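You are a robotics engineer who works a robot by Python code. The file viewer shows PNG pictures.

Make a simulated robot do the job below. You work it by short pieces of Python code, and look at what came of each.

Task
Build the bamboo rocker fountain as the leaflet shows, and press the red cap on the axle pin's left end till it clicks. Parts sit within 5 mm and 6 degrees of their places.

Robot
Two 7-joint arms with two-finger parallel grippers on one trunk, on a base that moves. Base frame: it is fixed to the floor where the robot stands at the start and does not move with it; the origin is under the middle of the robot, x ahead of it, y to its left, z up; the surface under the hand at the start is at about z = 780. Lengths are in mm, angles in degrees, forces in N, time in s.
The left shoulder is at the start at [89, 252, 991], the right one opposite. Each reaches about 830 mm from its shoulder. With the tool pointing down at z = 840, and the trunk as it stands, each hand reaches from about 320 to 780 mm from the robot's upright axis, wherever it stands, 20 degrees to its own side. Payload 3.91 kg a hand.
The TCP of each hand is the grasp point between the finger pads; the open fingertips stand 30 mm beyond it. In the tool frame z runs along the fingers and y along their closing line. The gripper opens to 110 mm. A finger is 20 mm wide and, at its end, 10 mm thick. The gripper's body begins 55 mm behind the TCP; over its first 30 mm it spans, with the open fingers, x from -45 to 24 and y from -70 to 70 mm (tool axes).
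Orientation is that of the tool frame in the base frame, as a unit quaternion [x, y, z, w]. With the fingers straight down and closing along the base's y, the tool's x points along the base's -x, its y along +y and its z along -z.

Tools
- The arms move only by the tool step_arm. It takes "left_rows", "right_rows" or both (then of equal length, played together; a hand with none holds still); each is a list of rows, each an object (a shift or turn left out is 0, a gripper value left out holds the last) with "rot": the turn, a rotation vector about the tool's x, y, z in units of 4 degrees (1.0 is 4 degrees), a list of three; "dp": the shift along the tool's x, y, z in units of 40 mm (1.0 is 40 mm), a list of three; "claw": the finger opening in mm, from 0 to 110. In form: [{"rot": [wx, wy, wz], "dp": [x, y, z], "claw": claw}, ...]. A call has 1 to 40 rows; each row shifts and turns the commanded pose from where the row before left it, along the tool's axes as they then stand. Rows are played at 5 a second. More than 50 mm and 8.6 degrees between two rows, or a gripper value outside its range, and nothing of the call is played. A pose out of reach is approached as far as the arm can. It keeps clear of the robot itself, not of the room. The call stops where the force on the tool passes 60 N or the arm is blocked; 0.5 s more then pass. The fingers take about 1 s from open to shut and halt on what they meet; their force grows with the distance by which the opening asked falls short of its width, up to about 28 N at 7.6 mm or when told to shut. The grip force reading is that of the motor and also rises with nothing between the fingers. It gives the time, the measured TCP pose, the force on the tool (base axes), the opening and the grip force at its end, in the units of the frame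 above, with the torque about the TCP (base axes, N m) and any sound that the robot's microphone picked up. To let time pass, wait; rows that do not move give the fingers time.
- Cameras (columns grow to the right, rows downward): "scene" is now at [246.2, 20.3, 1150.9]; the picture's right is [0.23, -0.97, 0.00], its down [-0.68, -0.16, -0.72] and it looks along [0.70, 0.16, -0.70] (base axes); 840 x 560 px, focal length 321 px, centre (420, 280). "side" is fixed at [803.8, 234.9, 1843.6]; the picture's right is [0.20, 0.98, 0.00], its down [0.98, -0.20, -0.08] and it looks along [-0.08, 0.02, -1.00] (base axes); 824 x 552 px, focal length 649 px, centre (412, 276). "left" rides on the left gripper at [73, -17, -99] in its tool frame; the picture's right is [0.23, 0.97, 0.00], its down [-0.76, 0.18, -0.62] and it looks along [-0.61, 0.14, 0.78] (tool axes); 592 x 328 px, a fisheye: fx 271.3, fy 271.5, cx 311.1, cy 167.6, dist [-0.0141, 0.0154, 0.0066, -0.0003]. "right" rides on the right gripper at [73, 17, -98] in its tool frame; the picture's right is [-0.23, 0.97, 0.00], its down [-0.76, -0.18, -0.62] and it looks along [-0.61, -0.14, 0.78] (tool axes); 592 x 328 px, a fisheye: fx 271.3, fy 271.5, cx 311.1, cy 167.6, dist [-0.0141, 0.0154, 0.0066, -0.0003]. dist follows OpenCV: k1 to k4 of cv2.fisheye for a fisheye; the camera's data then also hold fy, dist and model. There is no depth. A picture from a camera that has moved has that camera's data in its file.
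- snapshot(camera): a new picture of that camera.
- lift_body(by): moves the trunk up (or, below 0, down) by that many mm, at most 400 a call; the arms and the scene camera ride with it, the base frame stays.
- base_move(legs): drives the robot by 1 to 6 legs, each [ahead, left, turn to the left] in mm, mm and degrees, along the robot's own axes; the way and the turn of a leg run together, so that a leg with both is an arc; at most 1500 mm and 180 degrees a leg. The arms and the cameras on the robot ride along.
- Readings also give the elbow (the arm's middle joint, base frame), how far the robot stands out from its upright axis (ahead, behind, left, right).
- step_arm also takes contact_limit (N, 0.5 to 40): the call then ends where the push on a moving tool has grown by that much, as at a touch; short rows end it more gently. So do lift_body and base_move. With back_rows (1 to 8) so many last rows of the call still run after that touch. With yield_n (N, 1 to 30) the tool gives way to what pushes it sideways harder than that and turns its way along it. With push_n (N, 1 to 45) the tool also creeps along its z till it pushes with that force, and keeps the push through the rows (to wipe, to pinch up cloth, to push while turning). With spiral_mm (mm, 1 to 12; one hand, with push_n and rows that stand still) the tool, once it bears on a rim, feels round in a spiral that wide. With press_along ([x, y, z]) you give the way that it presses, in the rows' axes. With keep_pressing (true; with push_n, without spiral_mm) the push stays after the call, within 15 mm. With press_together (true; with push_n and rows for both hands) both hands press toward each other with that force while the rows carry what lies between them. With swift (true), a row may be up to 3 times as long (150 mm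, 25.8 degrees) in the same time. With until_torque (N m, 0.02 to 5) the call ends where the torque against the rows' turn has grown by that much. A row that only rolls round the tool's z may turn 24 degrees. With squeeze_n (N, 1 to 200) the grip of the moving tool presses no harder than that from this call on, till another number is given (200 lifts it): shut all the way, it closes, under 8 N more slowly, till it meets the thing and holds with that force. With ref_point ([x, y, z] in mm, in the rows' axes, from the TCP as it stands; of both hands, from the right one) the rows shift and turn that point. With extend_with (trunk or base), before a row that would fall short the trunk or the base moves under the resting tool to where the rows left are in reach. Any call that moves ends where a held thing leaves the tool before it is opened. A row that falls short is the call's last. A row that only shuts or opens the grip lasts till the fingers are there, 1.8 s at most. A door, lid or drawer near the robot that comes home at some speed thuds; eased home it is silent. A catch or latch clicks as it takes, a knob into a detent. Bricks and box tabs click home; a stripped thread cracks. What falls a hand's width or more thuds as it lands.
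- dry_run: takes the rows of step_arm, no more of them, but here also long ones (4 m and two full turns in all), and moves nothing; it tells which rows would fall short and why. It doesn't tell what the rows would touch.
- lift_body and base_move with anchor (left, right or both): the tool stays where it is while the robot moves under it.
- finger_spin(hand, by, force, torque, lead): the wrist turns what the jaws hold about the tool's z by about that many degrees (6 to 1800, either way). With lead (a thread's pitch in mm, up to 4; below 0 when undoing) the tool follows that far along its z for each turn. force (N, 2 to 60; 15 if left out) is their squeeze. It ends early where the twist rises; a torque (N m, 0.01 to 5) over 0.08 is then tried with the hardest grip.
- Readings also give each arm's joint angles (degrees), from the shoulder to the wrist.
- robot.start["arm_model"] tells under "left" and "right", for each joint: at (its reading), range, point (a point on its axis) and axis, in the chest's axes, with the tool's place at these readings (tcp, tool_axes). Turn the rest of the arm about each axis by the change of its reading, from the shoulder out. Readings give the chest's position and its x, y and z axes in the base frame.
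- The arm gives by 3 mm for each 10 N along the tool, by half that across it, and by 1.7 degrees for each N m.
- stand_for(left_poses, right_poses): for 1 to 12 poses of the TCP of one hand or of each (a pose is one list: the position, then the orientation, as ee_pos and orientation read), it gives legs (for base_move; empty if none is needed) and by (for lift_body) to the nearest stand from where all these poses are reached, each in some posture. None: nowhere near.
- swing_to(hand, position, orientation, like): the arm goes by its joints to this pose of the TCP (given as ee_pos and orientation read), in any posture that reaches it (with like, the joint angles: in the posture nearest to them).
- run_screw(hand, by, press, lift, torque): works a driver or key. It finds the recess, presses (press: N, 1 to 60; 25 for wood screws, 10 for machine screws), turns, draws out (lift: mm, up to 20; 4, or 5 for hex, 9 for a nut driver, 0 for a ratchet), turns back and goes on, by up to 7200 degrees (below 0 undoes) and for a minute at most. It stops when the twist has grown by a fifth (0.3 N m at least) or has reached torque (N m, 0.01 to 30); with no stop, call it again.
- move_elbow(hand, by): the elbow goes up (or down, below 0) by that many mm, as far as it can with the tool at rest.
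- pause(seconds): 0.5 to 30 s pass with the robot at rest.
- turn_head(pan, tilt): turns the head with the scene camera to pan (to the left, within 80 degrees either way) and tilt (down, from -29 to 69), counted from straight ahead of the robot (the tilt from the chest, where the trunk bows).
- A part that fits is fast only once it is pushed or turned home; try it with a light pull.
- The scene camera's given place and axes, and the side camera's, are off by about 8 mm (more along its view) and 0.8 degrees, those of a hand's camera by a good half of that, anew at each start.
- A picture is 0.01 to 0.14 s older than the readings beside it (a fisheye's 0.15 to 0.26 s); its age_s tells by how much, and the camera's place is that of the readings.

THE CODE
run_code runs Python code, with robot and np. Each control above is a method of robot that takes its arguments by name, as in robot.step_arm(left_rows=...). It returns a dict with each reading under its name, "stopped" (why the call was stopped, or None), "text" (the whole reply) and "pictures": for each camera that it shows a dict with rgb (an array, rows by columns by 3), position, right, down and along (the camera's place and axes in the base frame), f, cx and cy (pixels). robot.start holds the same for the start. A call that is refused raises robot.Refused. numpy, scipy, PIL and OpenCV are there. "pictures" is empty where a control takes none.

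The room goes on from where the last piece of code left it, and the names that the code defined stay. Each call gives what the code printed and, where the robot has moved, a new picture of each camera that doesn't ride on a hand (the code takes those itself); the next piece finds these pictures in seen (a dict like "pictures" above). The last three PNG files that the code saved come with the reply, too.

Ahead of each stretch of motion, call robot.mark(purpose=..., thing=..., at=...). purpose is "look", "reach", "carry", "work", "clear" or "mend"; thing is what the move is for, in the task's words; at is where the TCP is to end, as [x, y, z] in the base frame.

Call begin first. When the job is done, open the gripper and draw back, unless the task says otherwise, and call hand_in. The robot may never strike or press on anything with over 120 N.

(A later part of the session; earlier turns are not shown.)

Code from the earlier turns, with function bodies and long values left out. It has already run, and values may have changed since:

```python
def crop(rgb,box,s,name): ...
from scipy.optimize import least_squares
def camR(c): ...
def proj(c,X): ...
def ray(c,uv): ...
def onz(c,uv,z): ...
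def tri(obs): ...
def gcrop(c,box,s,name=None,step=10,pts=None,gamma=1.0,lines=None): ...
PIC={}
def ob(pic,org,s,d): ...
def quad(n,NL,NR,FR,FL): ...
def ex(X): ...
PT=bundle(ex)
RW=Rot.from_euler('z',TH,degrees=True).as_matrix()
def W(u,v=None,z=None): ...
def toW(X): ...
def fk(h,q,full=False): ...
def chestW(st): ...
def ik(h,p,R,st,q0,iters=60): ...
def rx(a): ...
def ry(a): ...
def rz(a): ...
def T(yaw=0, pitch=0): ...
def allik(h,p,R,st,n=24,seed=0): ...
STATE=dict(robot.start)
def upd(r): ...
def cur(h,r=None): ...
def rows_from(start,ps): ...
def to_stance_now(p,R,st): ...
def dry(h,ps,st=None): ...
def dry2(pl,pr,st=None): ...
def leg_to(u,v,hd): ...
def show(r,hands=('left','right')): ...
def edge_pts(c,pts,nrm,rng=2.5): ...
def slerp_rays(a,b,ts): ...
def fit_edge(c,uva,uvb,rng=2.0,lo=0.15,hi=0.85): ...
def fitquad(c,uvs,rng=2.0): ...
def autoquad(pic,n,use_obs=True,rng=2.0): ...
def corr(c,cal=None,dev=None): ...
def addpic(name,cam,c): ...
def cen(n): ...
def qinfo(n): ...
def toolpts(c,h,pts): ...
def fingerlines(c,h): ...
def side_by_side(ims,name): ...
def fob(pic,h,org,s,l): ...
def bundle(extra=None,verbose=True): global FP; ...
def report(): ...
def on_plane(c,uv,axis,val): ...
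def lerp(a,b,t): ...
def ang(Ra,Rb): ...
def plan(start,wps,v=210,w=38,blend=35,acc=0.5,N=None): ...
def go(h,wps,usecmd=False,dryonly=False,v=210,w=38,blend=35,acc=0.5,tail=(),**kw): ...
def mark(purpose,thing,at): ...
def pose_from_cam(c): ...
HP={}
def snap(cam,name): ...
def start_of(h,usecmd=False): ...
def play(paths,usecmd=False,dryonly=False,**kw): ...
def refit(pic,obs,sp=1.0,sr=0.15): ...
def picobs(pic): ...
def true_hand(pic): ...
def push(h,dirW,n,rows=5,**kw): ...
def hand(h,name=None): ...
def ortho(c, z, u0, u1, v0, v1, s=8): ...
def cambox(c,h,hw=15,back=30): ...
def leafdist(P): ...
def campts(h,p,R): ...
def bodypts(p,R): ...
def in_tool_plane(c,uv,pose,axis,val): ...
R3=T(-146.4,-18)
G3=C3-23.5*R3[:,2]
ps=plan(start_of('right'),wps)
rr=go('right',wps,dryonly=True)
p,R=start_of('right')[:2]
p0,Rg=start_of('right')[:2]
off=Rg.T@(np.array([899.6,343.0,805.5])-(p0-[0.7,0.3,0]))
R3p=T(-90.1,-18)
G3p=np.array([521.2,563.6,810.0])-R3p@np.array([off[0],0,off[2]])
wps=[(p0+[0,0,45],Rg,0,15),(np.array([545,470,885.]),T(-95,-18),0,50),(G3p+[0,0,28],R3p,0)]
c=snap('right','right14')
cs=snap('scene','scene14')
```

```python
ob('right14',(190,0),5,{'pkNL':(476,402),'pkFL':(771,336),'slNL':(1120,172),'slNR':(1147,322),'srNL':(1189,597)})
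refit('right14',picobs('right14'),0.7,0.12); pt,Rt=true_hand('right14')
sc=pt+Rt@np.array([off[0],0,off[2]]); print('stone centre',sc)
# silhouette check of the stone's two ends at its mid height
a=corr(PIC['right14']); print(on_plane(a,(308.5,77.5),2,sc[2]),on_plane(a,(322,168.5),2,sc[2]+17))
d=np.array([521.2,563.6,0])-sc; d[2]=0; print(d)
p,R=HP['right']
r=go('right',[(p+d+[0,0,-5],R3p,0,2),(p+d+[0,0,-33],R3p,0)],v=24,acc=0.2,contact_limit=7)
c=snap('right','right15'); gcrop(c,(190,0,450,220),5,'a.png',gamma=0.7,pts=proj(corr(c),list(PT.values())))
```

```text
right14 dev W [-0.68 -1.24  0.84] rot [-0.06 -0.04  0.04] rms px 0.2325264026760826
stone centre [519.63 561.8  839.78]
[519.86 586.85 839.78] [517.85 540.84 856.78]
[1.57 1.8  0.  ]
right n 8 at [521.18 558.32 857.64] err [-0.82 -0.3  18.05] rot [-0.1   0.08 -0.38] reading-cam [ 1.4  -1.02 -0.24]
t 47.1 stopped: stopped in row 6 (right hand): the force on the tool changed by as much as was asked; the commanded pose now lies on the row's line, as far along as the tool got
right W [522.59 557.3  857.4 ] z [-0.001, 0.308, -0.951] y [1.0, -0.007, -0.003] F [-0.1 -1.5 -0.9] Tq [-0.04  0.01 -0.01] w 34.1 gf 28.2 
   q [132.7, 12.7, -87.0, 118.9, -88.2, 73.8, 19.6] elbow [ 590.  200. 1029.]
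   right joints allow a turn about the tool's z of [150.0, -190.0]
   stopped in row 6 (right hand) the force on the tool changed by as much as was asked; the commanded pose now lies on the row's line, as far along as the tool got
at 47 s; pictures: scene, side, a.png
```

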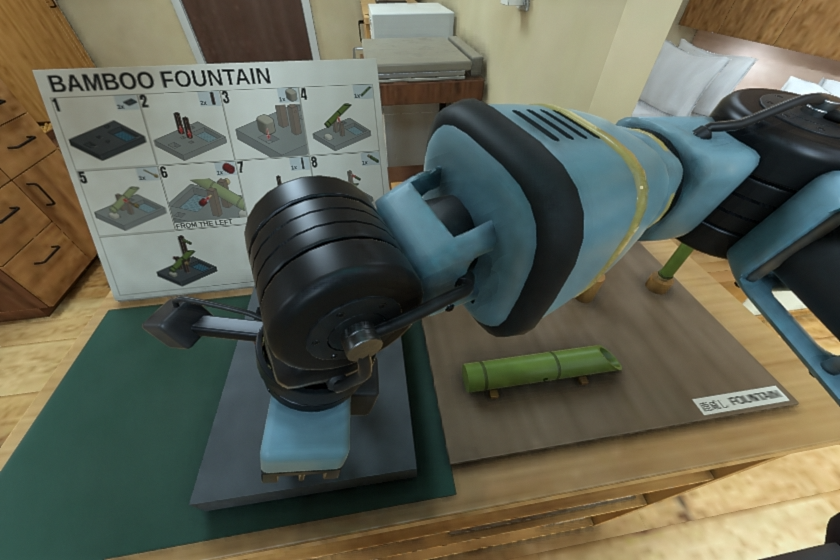

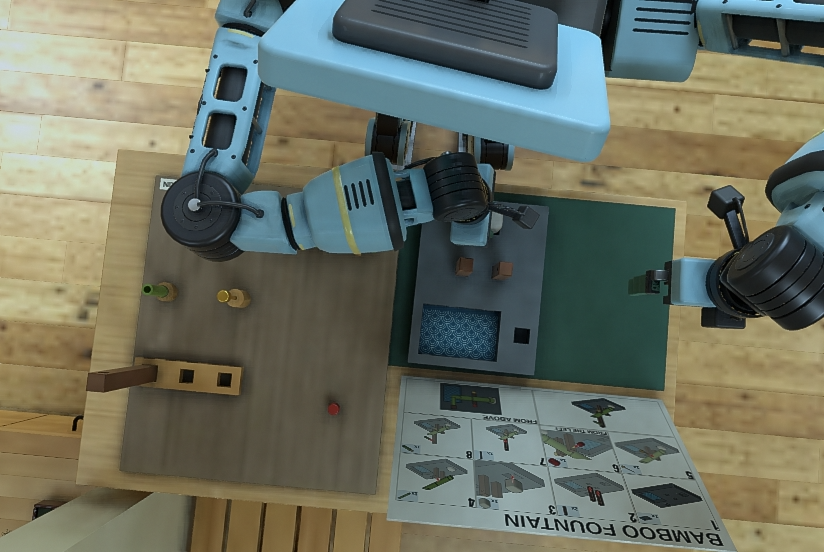

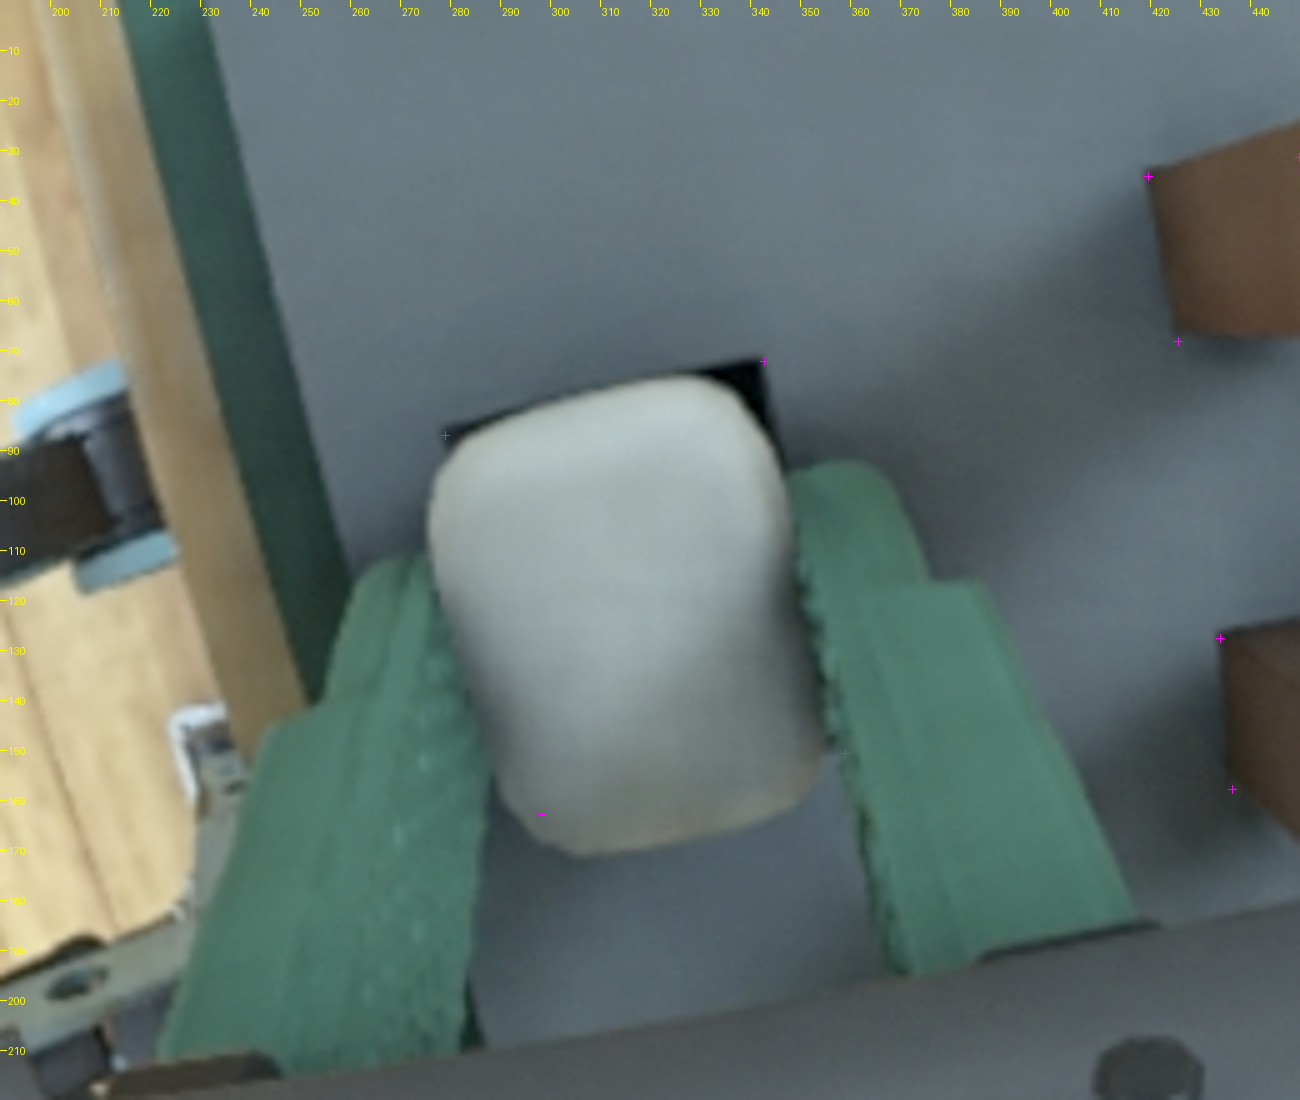

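```python
p,R=start_of('right')[:2]
mark('carry','stone',(521.5,556.8,844))
r=go('right',[(p+[0,-1.5,-1],R3p,0,1),(p+[0,-1.5,-18],R3p,0)],v=20,acc=0.2,contact_limit=8)
c=snap('right','right15'); gcrop(c,(190,0,450,220),5,'a.png',gamma=0.7,pts=proj(corr(c),list(PT.values())))
```

```text
right n 6 at [521.71 557.4  842.99] err [0.52 0.58 3.34] rot [-0.02 -0.    0.2 ] reading-cam [ 1.03 -2.26 -0.29]
t 49.1 stopped: stopped in row 6 (right hand): the force on the tool changed by as much as was asked; the commanded pose now lies on the row's line, as far along as the tool got
right W [522.74 555.14 842.7 ] z [-0.001, 0.309, -0.951] y [1.0, 0.002, -0.0] F [-0.1 -0.1  0.3] Tq [-0.01 -0.03 -0.03] w 34.1 gf 27.9 
   q [131.3, 12.8, -88.3, 119.3, -90.1, 73.0, 19.2] elbow [ 589.  195. 1022.]
   right joints allow a turn about the tool's z of [150.0, -190.0]
   stopped in row 6 (right hand) the force on the tool changed by as much as was asked; the commanded pose now lies on the row's line, as far along as the tool got
at 49 s; pictures: scene, side, a.png
```

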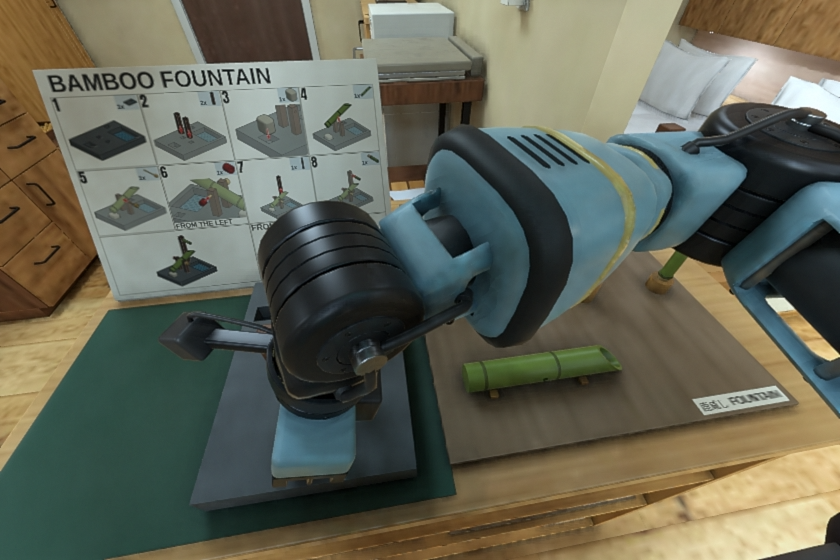

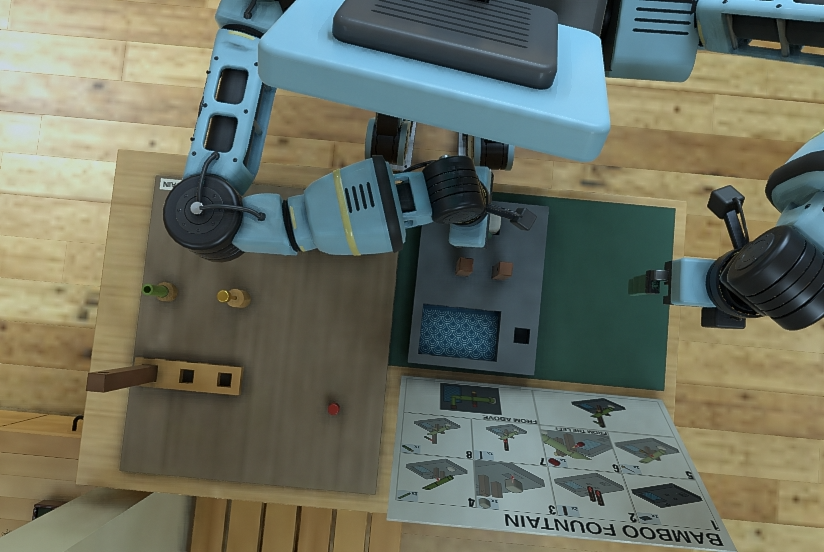

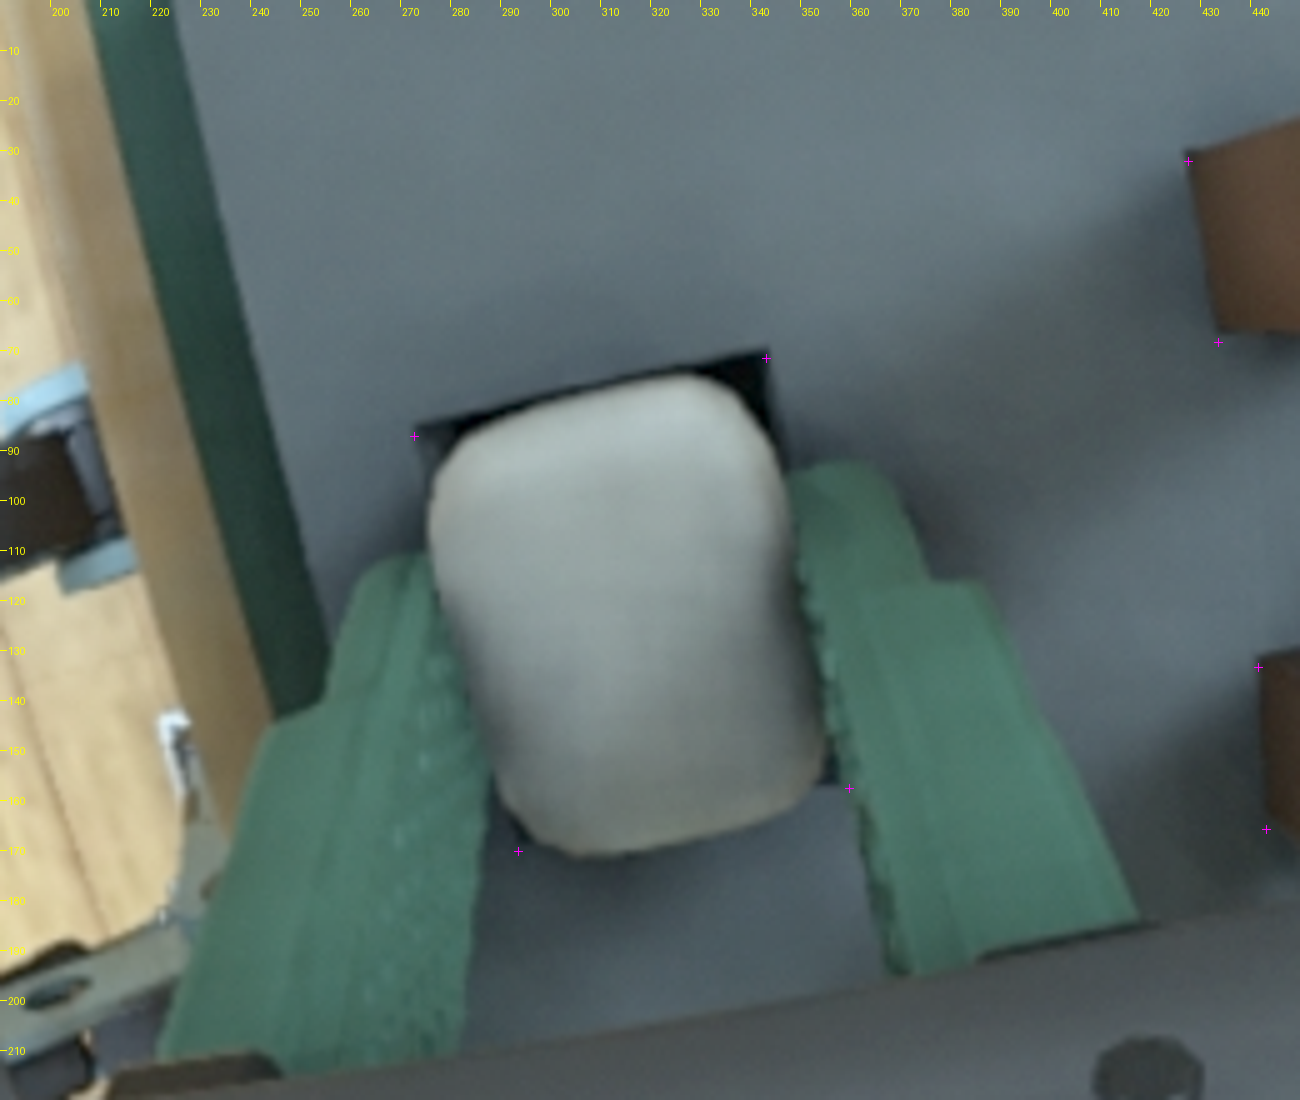

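```python
def cyl_lines(c,A,B,r,n=24):
    A=np.array(A,float); B=np.array(B,float); d=(B-A)/np.linalg.norm(B-A); o=toW(c['position'])
    w=(o-A)-d*((o-A)@d); D=np.linalg.norm(w); w/=D; s=np.cross(d,w); L=[]
    for sg in (-1,1):
        e=r*(w*(r/D)+sg*s*np.sqrt(1-(r/D)**2)); L.append(np.linspace(A+e,B+e,n))
    return L
def circ(C,d,r,n=40):
    d=np.array(d,float); d/=np.linalg.norm(d); a=np.cross(d,[0.3,0.2,1] if abs(d[2])<0.9 else [1,0,0]); a/=np.linalg.norm(a); b=np.cross(d,a); t=np.linspace(0,2*np.pi,n)
    return np.array(C)+r*(np.cos(t)[:,None]*a+np.sin(t)[:,None]*b)
def pw(c,X): return proj(c,np.atleast_2d(X)@RW.T)
def cyl_draw(c,A,B,r): 
    d=np.array(B,float)-np.array(A,float); return [pw(c,l) for l in cyl_lines(c,A,B,r)+[circ(A,d,r),circ(B,d,r)]]
def sil_obs(c,A,B,r,rng=2.5,n=24,sides=(0,1)):
    out=[]
    for i,L in enumerate(cyl_lines(c,A,B,r,n)):
        if i not in sides: continue
        pts=pw(c,L); tg=np.gradient(pts,axis=0); tg/=np.linalg.norm(tg,axis=1)[:,None]
        out+=[toW(ray(c,p)) for p,g in edge_pts(c,pts,np.stack([-tg[:,1],tg[:,0]],1),rng)]
    return toW(c['position']),np.array(out)
def sil_res(ob_,A,d,r):
    o,D=ob_; n=np.cross(D,d); n/=np.linalg.norm(n,axis=1)[:,None]; return np.abs(n@(A-o))-r
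A0=np.array([572.0,394,803.6]); B0=np.array([574.0,235,803.6])
obs=[sil_obs(corr(PIC[k]),A0,B0,16) for k in ['scene0','scene1','side0','side10','scene7']]
def f(x):
    A=np.array([x[0],394,x[1]]); B=np.array([x[2],235,x[3]]); d=(B-A)/np.linalg.norm(B-A)
    return np.concatenate([sil_res(o,A,d,x[4]) for o in obs if len(o[1])])
obs=[obs[i] for i in (0,1,2)]
s=least_squares(f,[572,803.6,574,803.6,16],loss='soft_l1',f_scale=0.3); print(s.x,np.std(s.fun),np.degrees(np.arctan2(s.x[2]-s.x[0],159)))
TA=np.array([s.x[0],394,s.x[1]]); TB=np.array([s.x[2],235,s.x[3]]); TRAD=s.x[4]
c=corr(PIC['scene1']); gcrop(c,(455,330,635,410),8,'a.png',gamma=0.8,lines=cyl_draw(c,TA,TB,TRAD))
pt=toW(PT['pinTop']); ims=[]
for k,box in [('scene1',(570,228,630,305)),('right0',(360,125,410,200)),('right1',(130,68,190,125))]:
    c=corr(PIC[k]); ims.append(gcrop(c,box,9,gamma=0.8,lines=cyl_draw(c,pt,pt-[0,0,16],9)+cyl_draw(c,pt-[0,0,16],pt-[0,0,64],3)))
side_by_side(ims,'b.png')
```

```text
[571.68 801.63 573.27 801.71  15.91] 1.1802708102866306 0.573630635647761
at 49 s; pictures: a.png, b.png
```

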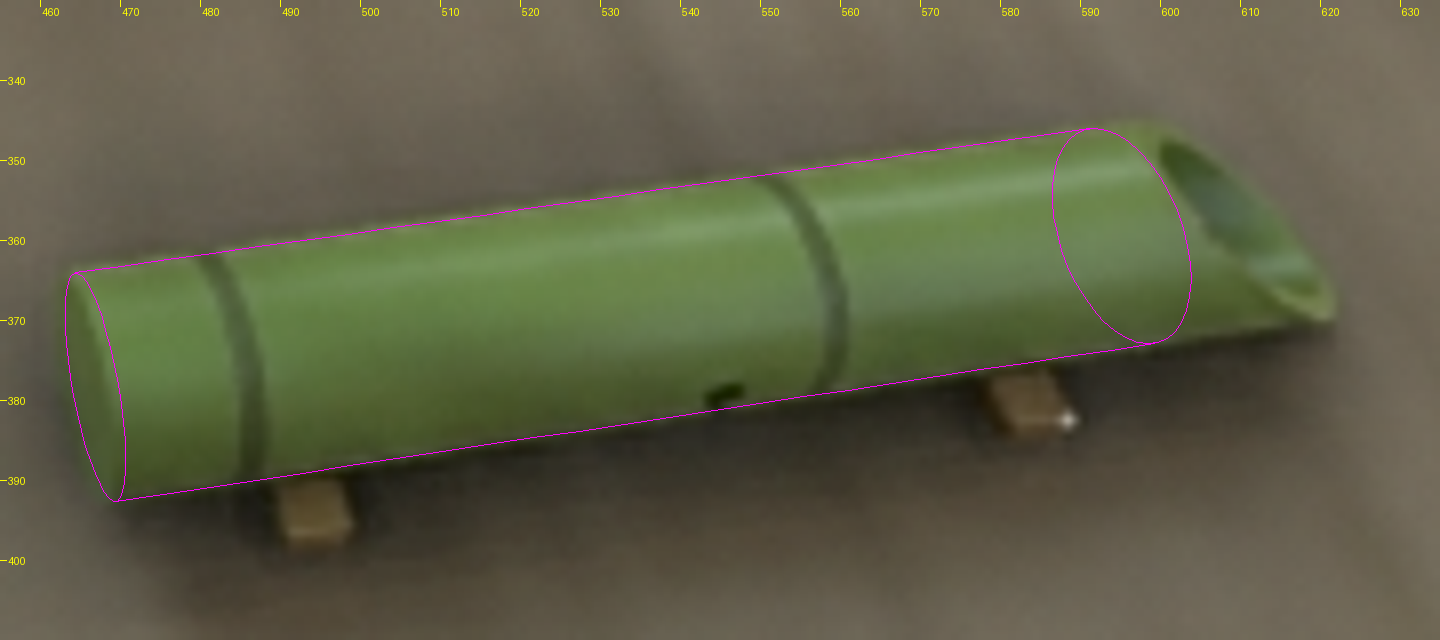

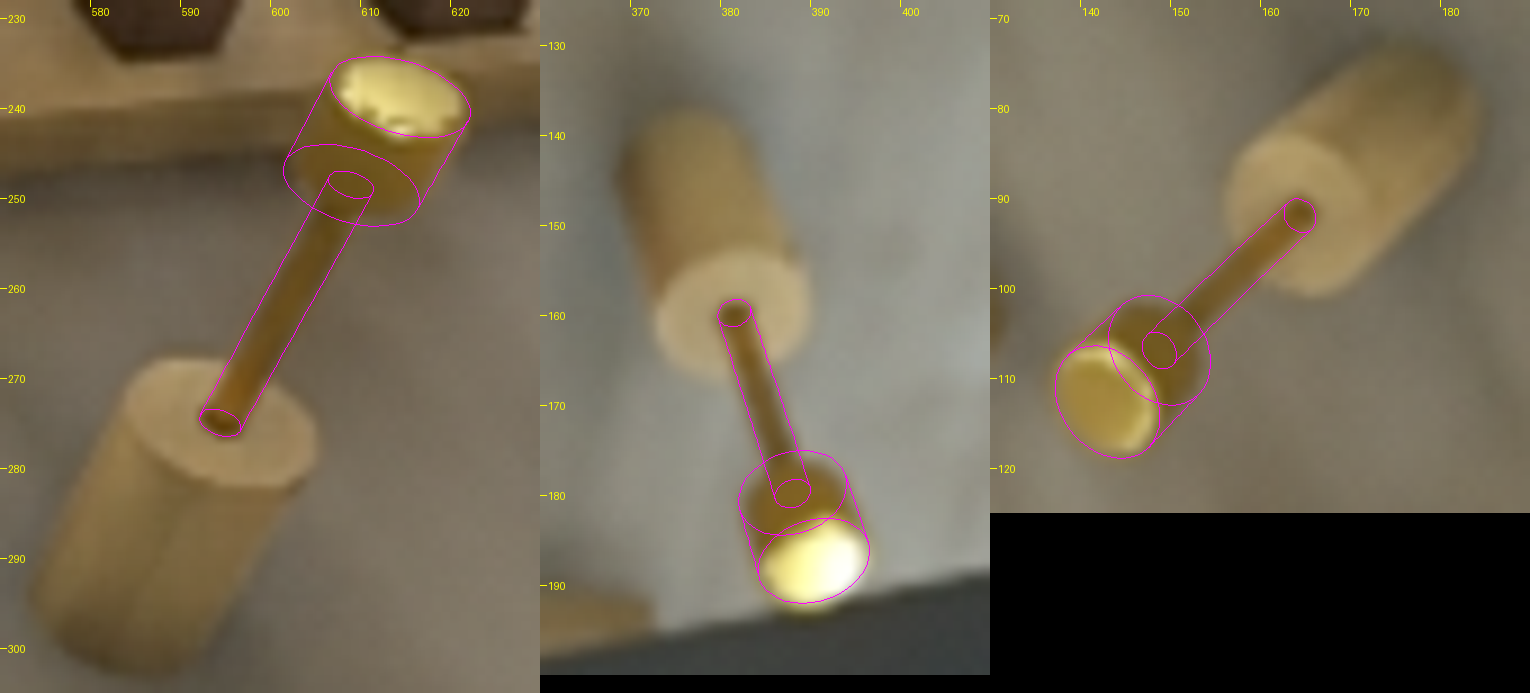

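```python
def hit_cyl(c,uv,A,B,r):
    o=toW(c['position']); D=toW(ray(c,uv)); d=(B-A)/np.linalg.norm(B-A); w=o-A; wp=w-d*(w@d); Dp=D-d*(D@d)
    a=Dp@Dp; b=2*wp@Dp; cc=wp@wp-r*r; disc=b*b-4*a*cc
    if disc<0: return None
    return o+D*(-b-np.sqrt(disc))/(2*a)
def hole_outline(C,dax,dh,rt,rh,n=30):
    e=np.cross(dax,dh); t=np.linspace(0,2*np.pi,n); a=rh*np.cos(t); b=rh*np.sin(t)
    return C+a[:,None]*dax+b[:,None]*e+np.sqrt(rt**2-b**2)[:,None]*dh
dax=(TB-TA)/np.linalg.norm(TB-TA); Cc=TA+dax*(394-306.2); ims=[]
for k,box in [('scene0',(395,245,425,275)),('scene1',(530,357,560,387)),('right0',(450,83,480,113)),('side0',(305,222,335,252))]:
    c=corr(PIC[k]); L=[pw(c,l) for l in cyl_lines(c,TA,TB,16)]
    dh=np.cross([0,0,1.],dax)*(-1 if k!='side0' else 1); dh/=np.linalg.norm(dh); L.append(pw(c,hole_outline(Cc,dax,dh,16,3.2)))
    ims.append(gcrop(c,box,13,gamma=0.7,lines=L,step=5))
side_by_side(ims,'a.png')
c=corr(PIC['right1']); gcrop(c,(150,0,240,35),14,'b.png',gamma=0.7,lines=[pw(c,l) for l in cyl_lines(c,TA,TB,16)])
```

```text
at 49 s; pictures: a.png, b.png
```

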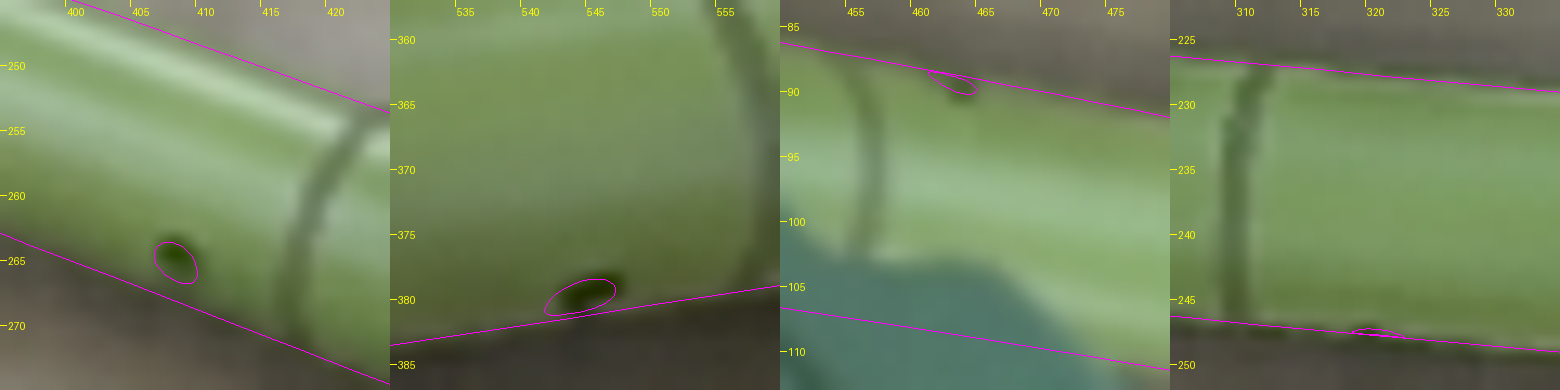

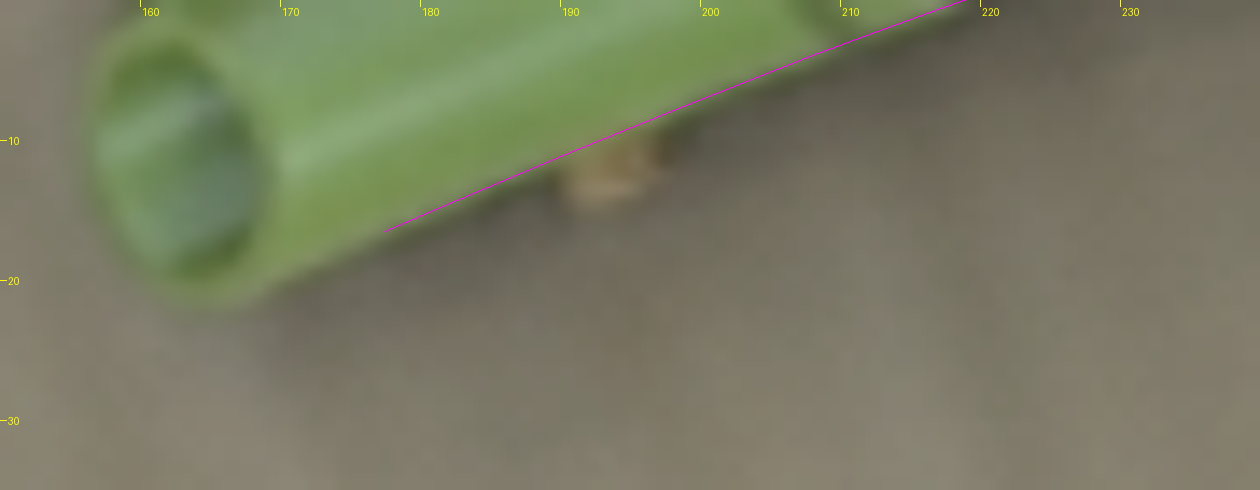

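```python
PIN=np.array([683.0,186.6,894.6]); AP=12
R5=T(-45,AP); G5=PIN+[0,0,-6.5]-24*R5[:,2]; print(G5, 'lowest tip corner',(G5+30*R5[:,2]+10*R5[:,0])[2])
s=start_of('right'); p,R=s[:2]
wps=[(p-70*R[:,2],R,50,30),(np.array([640,260,965.]),T(-55,6),44,60),(G5-45*R5[:,2],R5,42)]
ps=plan((p,R,46.),wps); rr=play({'right':[(p,R,46.)]+ps},dryonly=True)
print([(np.round(q+30*Rq[:,2]).tolist()) for q,Rq,_ in ps])
assert 'every row' in rr['text']
mark('clear','stone',p-70*R[:,2])
r=play({'right':[(p,R,46.)]})
mark('reach','axle pin',G5)
r=go('right',wps,tail=[None]*3)
c=snap('right','right16'); cc=corr(c); gcrop(c,(230,20,400,160),8,'a.png',gamma=0.9,lines=cyl_draw(cc,PIN,PIN-[0,0,15],9)+cyl_draw(cc,PIN-[0,0,15],PIN-[0,0,64],3))
cs=snap('scene','scene16'); gcrop(cs,(230,300,400,490),6,'b.png',gamma=0.7,pts=proj(corr(cs),list(PT.values())))
```

```text
[679.47 190.13 911.58] lowest tip corner 880.1519974874195
14 rows: every row is in reach
[[522.0, 564.0, 822.0], [522.0, 556.0, 846.0], [526.0, 535.0, 879.0], [541.0, 497.0, 890.0], [558.0, 457.0, 897.0], [574.0, 418.0, 904.0], [590.0, 378.0, 912.0], [607.0, 339.0, 919.0], [624.0, 299.0, 927.0], [642.0, 260.0, 930.0], [661.0, 223.0, 930.0], [673.0, 200.0, 927.0], [677.0, 192.0, 926.0]]
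right n 1 at [521.73 557.39 842.99] err [ 0.02 -0.01 -0.  ] rot [-0.   -0.01  0.  ] reading-cam [ 1.01 -2.25 -0.29]
t 49.6 stopped: None
right W [522.74 555.14 842.7 ] z [-0.001, 0.309, -0.951] y [1.0, 0.002, -0.0] F [-0.3 -0.1 -0.6] Tq [0.01 0.03 0.  ] w 46.4 gf 0.0 
   q [131.3, 12.8, -88.3, 119.3, -90.1, 73.0, 19.2] elbow [ 589.  195. 1022.]
   right joints allow a turn about the tool's z of [150.0, -190.0]
right n 16 at [672.97 195.33 953.3 ] err [ 0.11 -1.41 -2.29] rot [ 0.37 -0.09  0.04] reading-cam [ 1.24 -0.93  0.7 ]
t 52.9 stopped: None
right W [674.2 194.4 954. ] z [0.15, -0.141, -0.979] y [0.707, 0.707, 0.006] F [-0.2 -0.2  0.7] Tq [-0.02  0.03  0.02] w 42.1 gf 0.1 
   q [145.1, 55.4, -87.2, 110.5, -85.1, 105.5, -78.8] elbow [ 470.  -21. 1064.]
   right joints allow a turn about the tool's z of [250.0, -90.0]
at 53 s; pictures: scene, side, a.png, b.png
```

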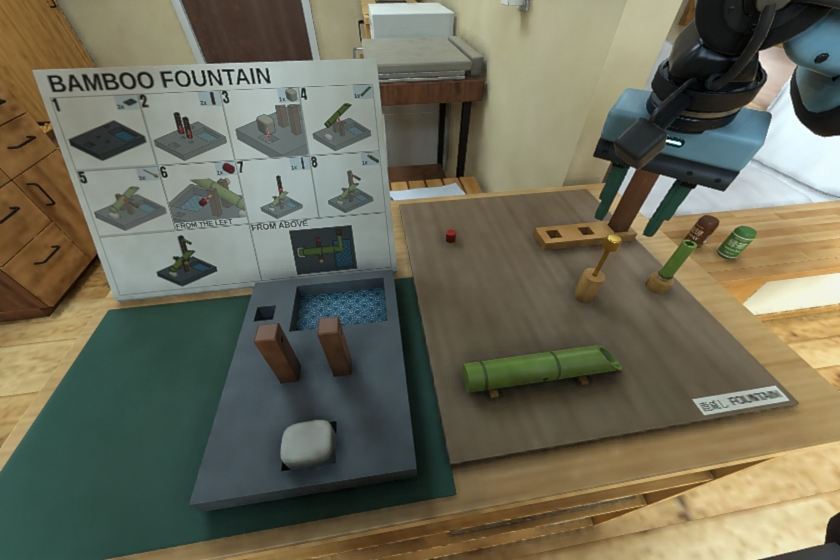

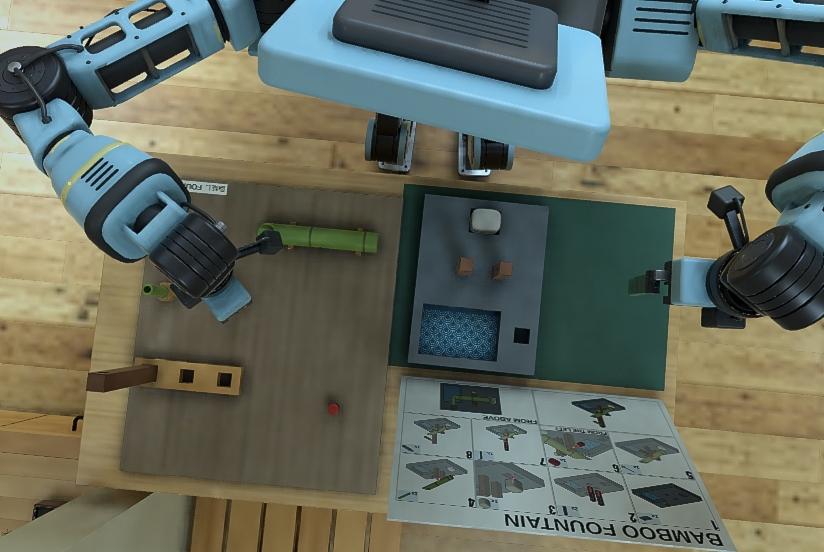

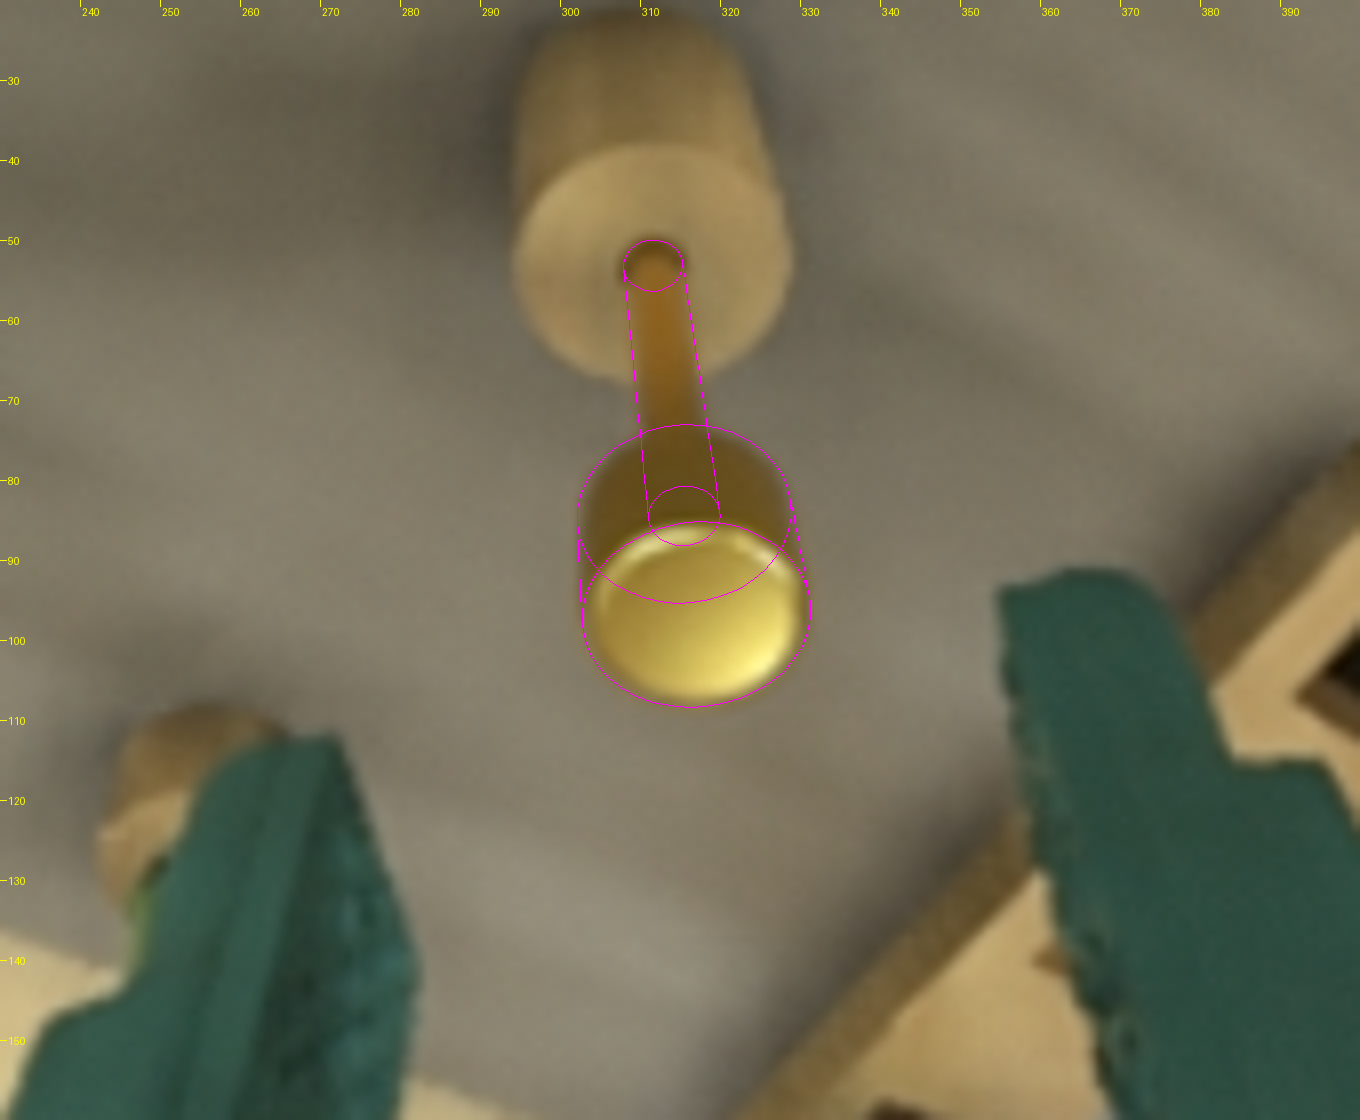

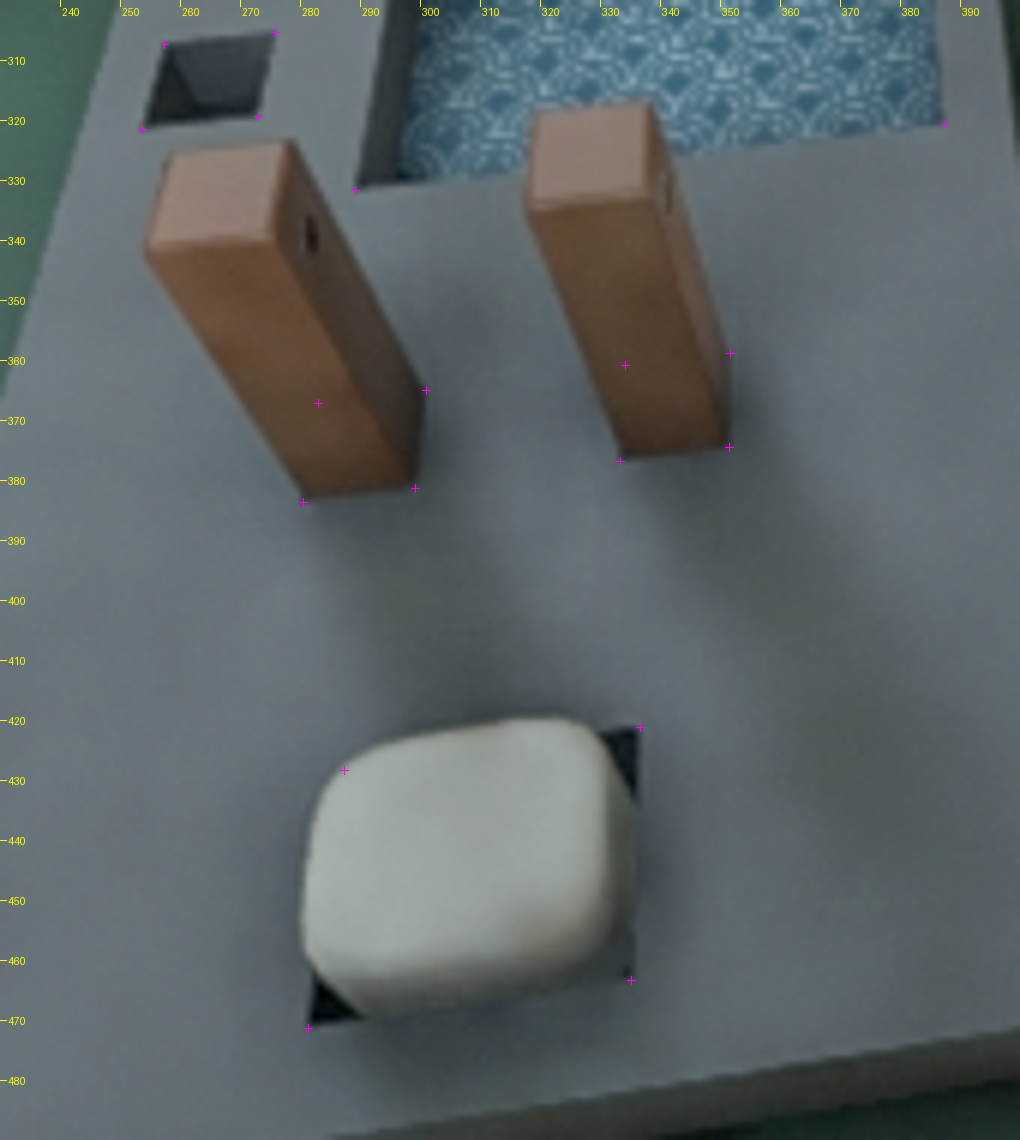

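```python
mark('reach','axle pin',G5)
r=go('right',[(G5,R5,36)],v=90,tail=[None,None])
c=snap('right','right17'); cc=corr(c); gcrop(c,(230,20,400,160),6,'a.png',gamma=0.9,lines=cyl_draw(cc,PIN,PIN-[0,0,15],9)+cyl_draw(cc,PIN-[0,0,15],PIN-[0,0,64],2.5))
p,R=HP['right']; print('head centre in tool',R.T@(PIN-[0,0,7.5]-p))
```

```text
right n 7 at [678.9  190.86 910.85] err [-0.57  0.73 -0.73] rot [-0.23  0.03 -0.05] reading-cam [ 1.18 -0.5   0.95]
t 54.7 stopped: None
right W [680.07 190.37 911.8 ] z [0.145, -0.15, -0.978] y [0.708, 0.707, -0.004] F [ 0.3 -0.1 -0.5] Tq [-0.   -0.03 -0.02] w 36.2 gf 0.0 
   q [140.6, 56.7, -89.9, 112.4, -89.9, 101.0, -78.7] elbow [ 464.  -24. 1045.]
   right joints allow a turn about the tool's z of [250.0, -90.0]
head centre in tool [-0.79 -0.03 24.46]
at 55 s; pictures: scene, side, a.png
```

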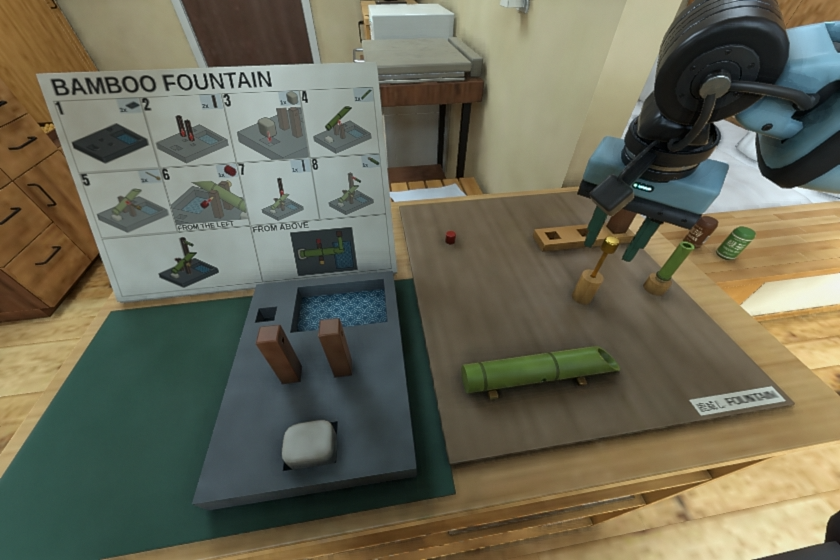

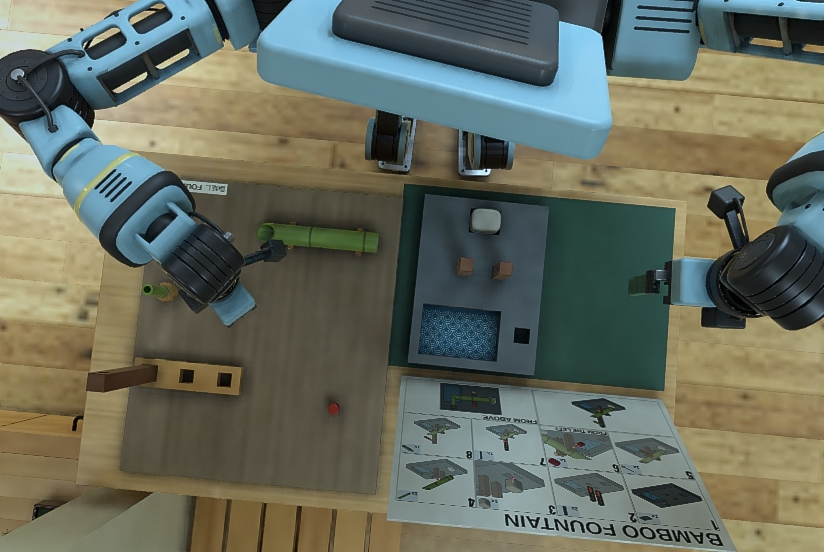

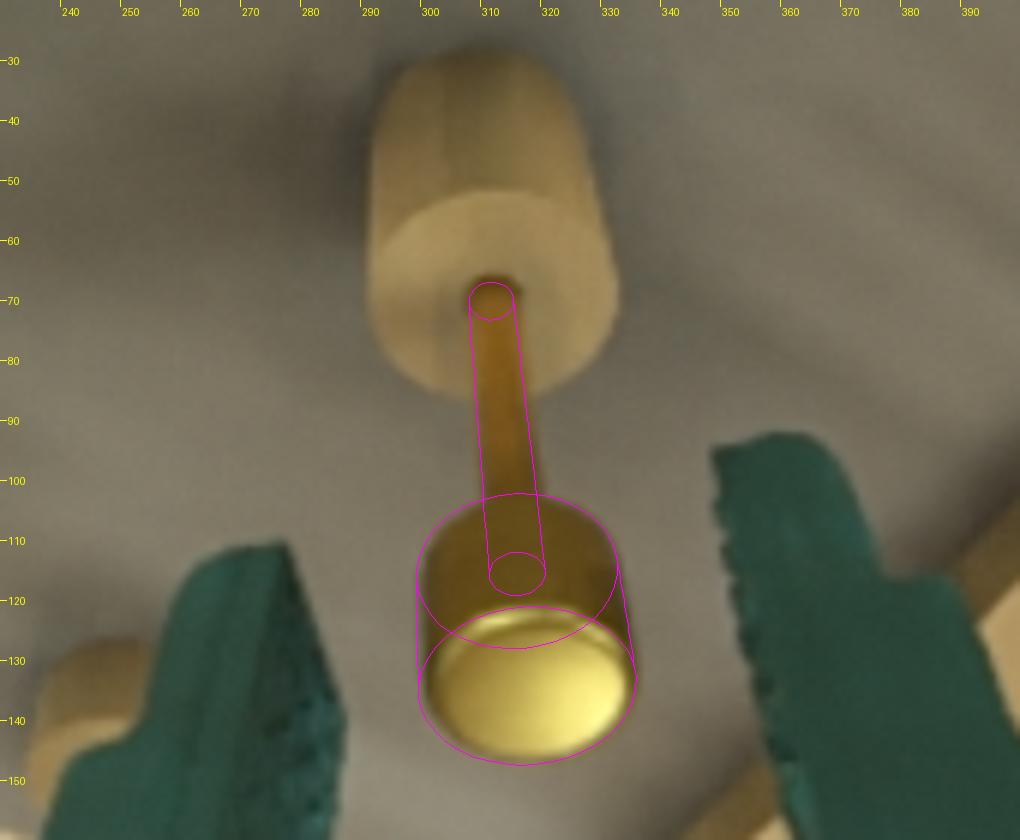

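```python
p,R=start_of('right')[:2]
r=play({'right':[(p,R,0.),(p,R,0.)]})
c=snap('right','right18'); GP5=HP['right']
assert 15<STATE['right_grip_width']<20
p,R=GP5; WAIT=(np.array([665,170,990.]),T(-70,-30))
ps=plan((p,R,0.),[(p+[0,0,56],R,0)],v=70,acc=0.3)[:-1]; ps+=plan(ps[-1],[(p+[0,0,72],R,0,12),(*WAIT,0)],acc=0.3); ps+=[ps[-1]]*2
rr=play({'right':ps},dryonly=True); assert 'every row' in rr['text']
mark('carry','axle pin',WAIT[0])
r=play({'right':ps})
c2=snap('right','right19')
side_by_side([gcrop(c,(260,20,380,160),6,gamma=0.9),gcrop(c2,(260,20,380,160),6,gamma=0.9)],'a.png')
```

```text
right n 2 at [678.9  190.8  910.95] err [ 0.01 -0.06  0.1 ] rot [-0.  0. -0.] reading-cam [ 1.2  -0.53  0.95]
t 55.5 stopped: None
right W [680.1  190.27 911.9 ] z [0.145, -0.15, -0.978] y [0.708, 0.707, -0.004] F [ 0.7 -0.4  0. ] Tq [-0.02  0.03  0.  ] w 16.6 gf 27.5 
   q [140.6, 56.7, -89.9, 112.4, -89.9, 101.0, -78.7] elbow [ 464.  -24. 1045.]
   right joints allow a turn about the tool's z of [250.0, -90.0]
16 rows: every row is in reach
right n 16 at [664.64 170.96 991.96] err [-0.36  0.96  1.96] rot [-0.13  0.2  -0.19] reading-cam [ 1.47 -1.3   0.74]
t 58.8 stopped: None
right W [666.11 169.66 992.7 ] z [-0.173, 0.468, -0.867] y [0.941, 0.338, -0.005] F [-0.1 -0.  -0.7] Tq [0.04 0.01 0.  ] w 16.6 gf 28.0 
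   q [139.1, 62.5, -80.2, 90.7, -53.1, 102.8, -68.9] elbow [ 442.  -45. 1038.]
   right joints allow a turn about the tool's z of [250.0, -110.0]
at 59 s; pictures: scene, side, a.png
```

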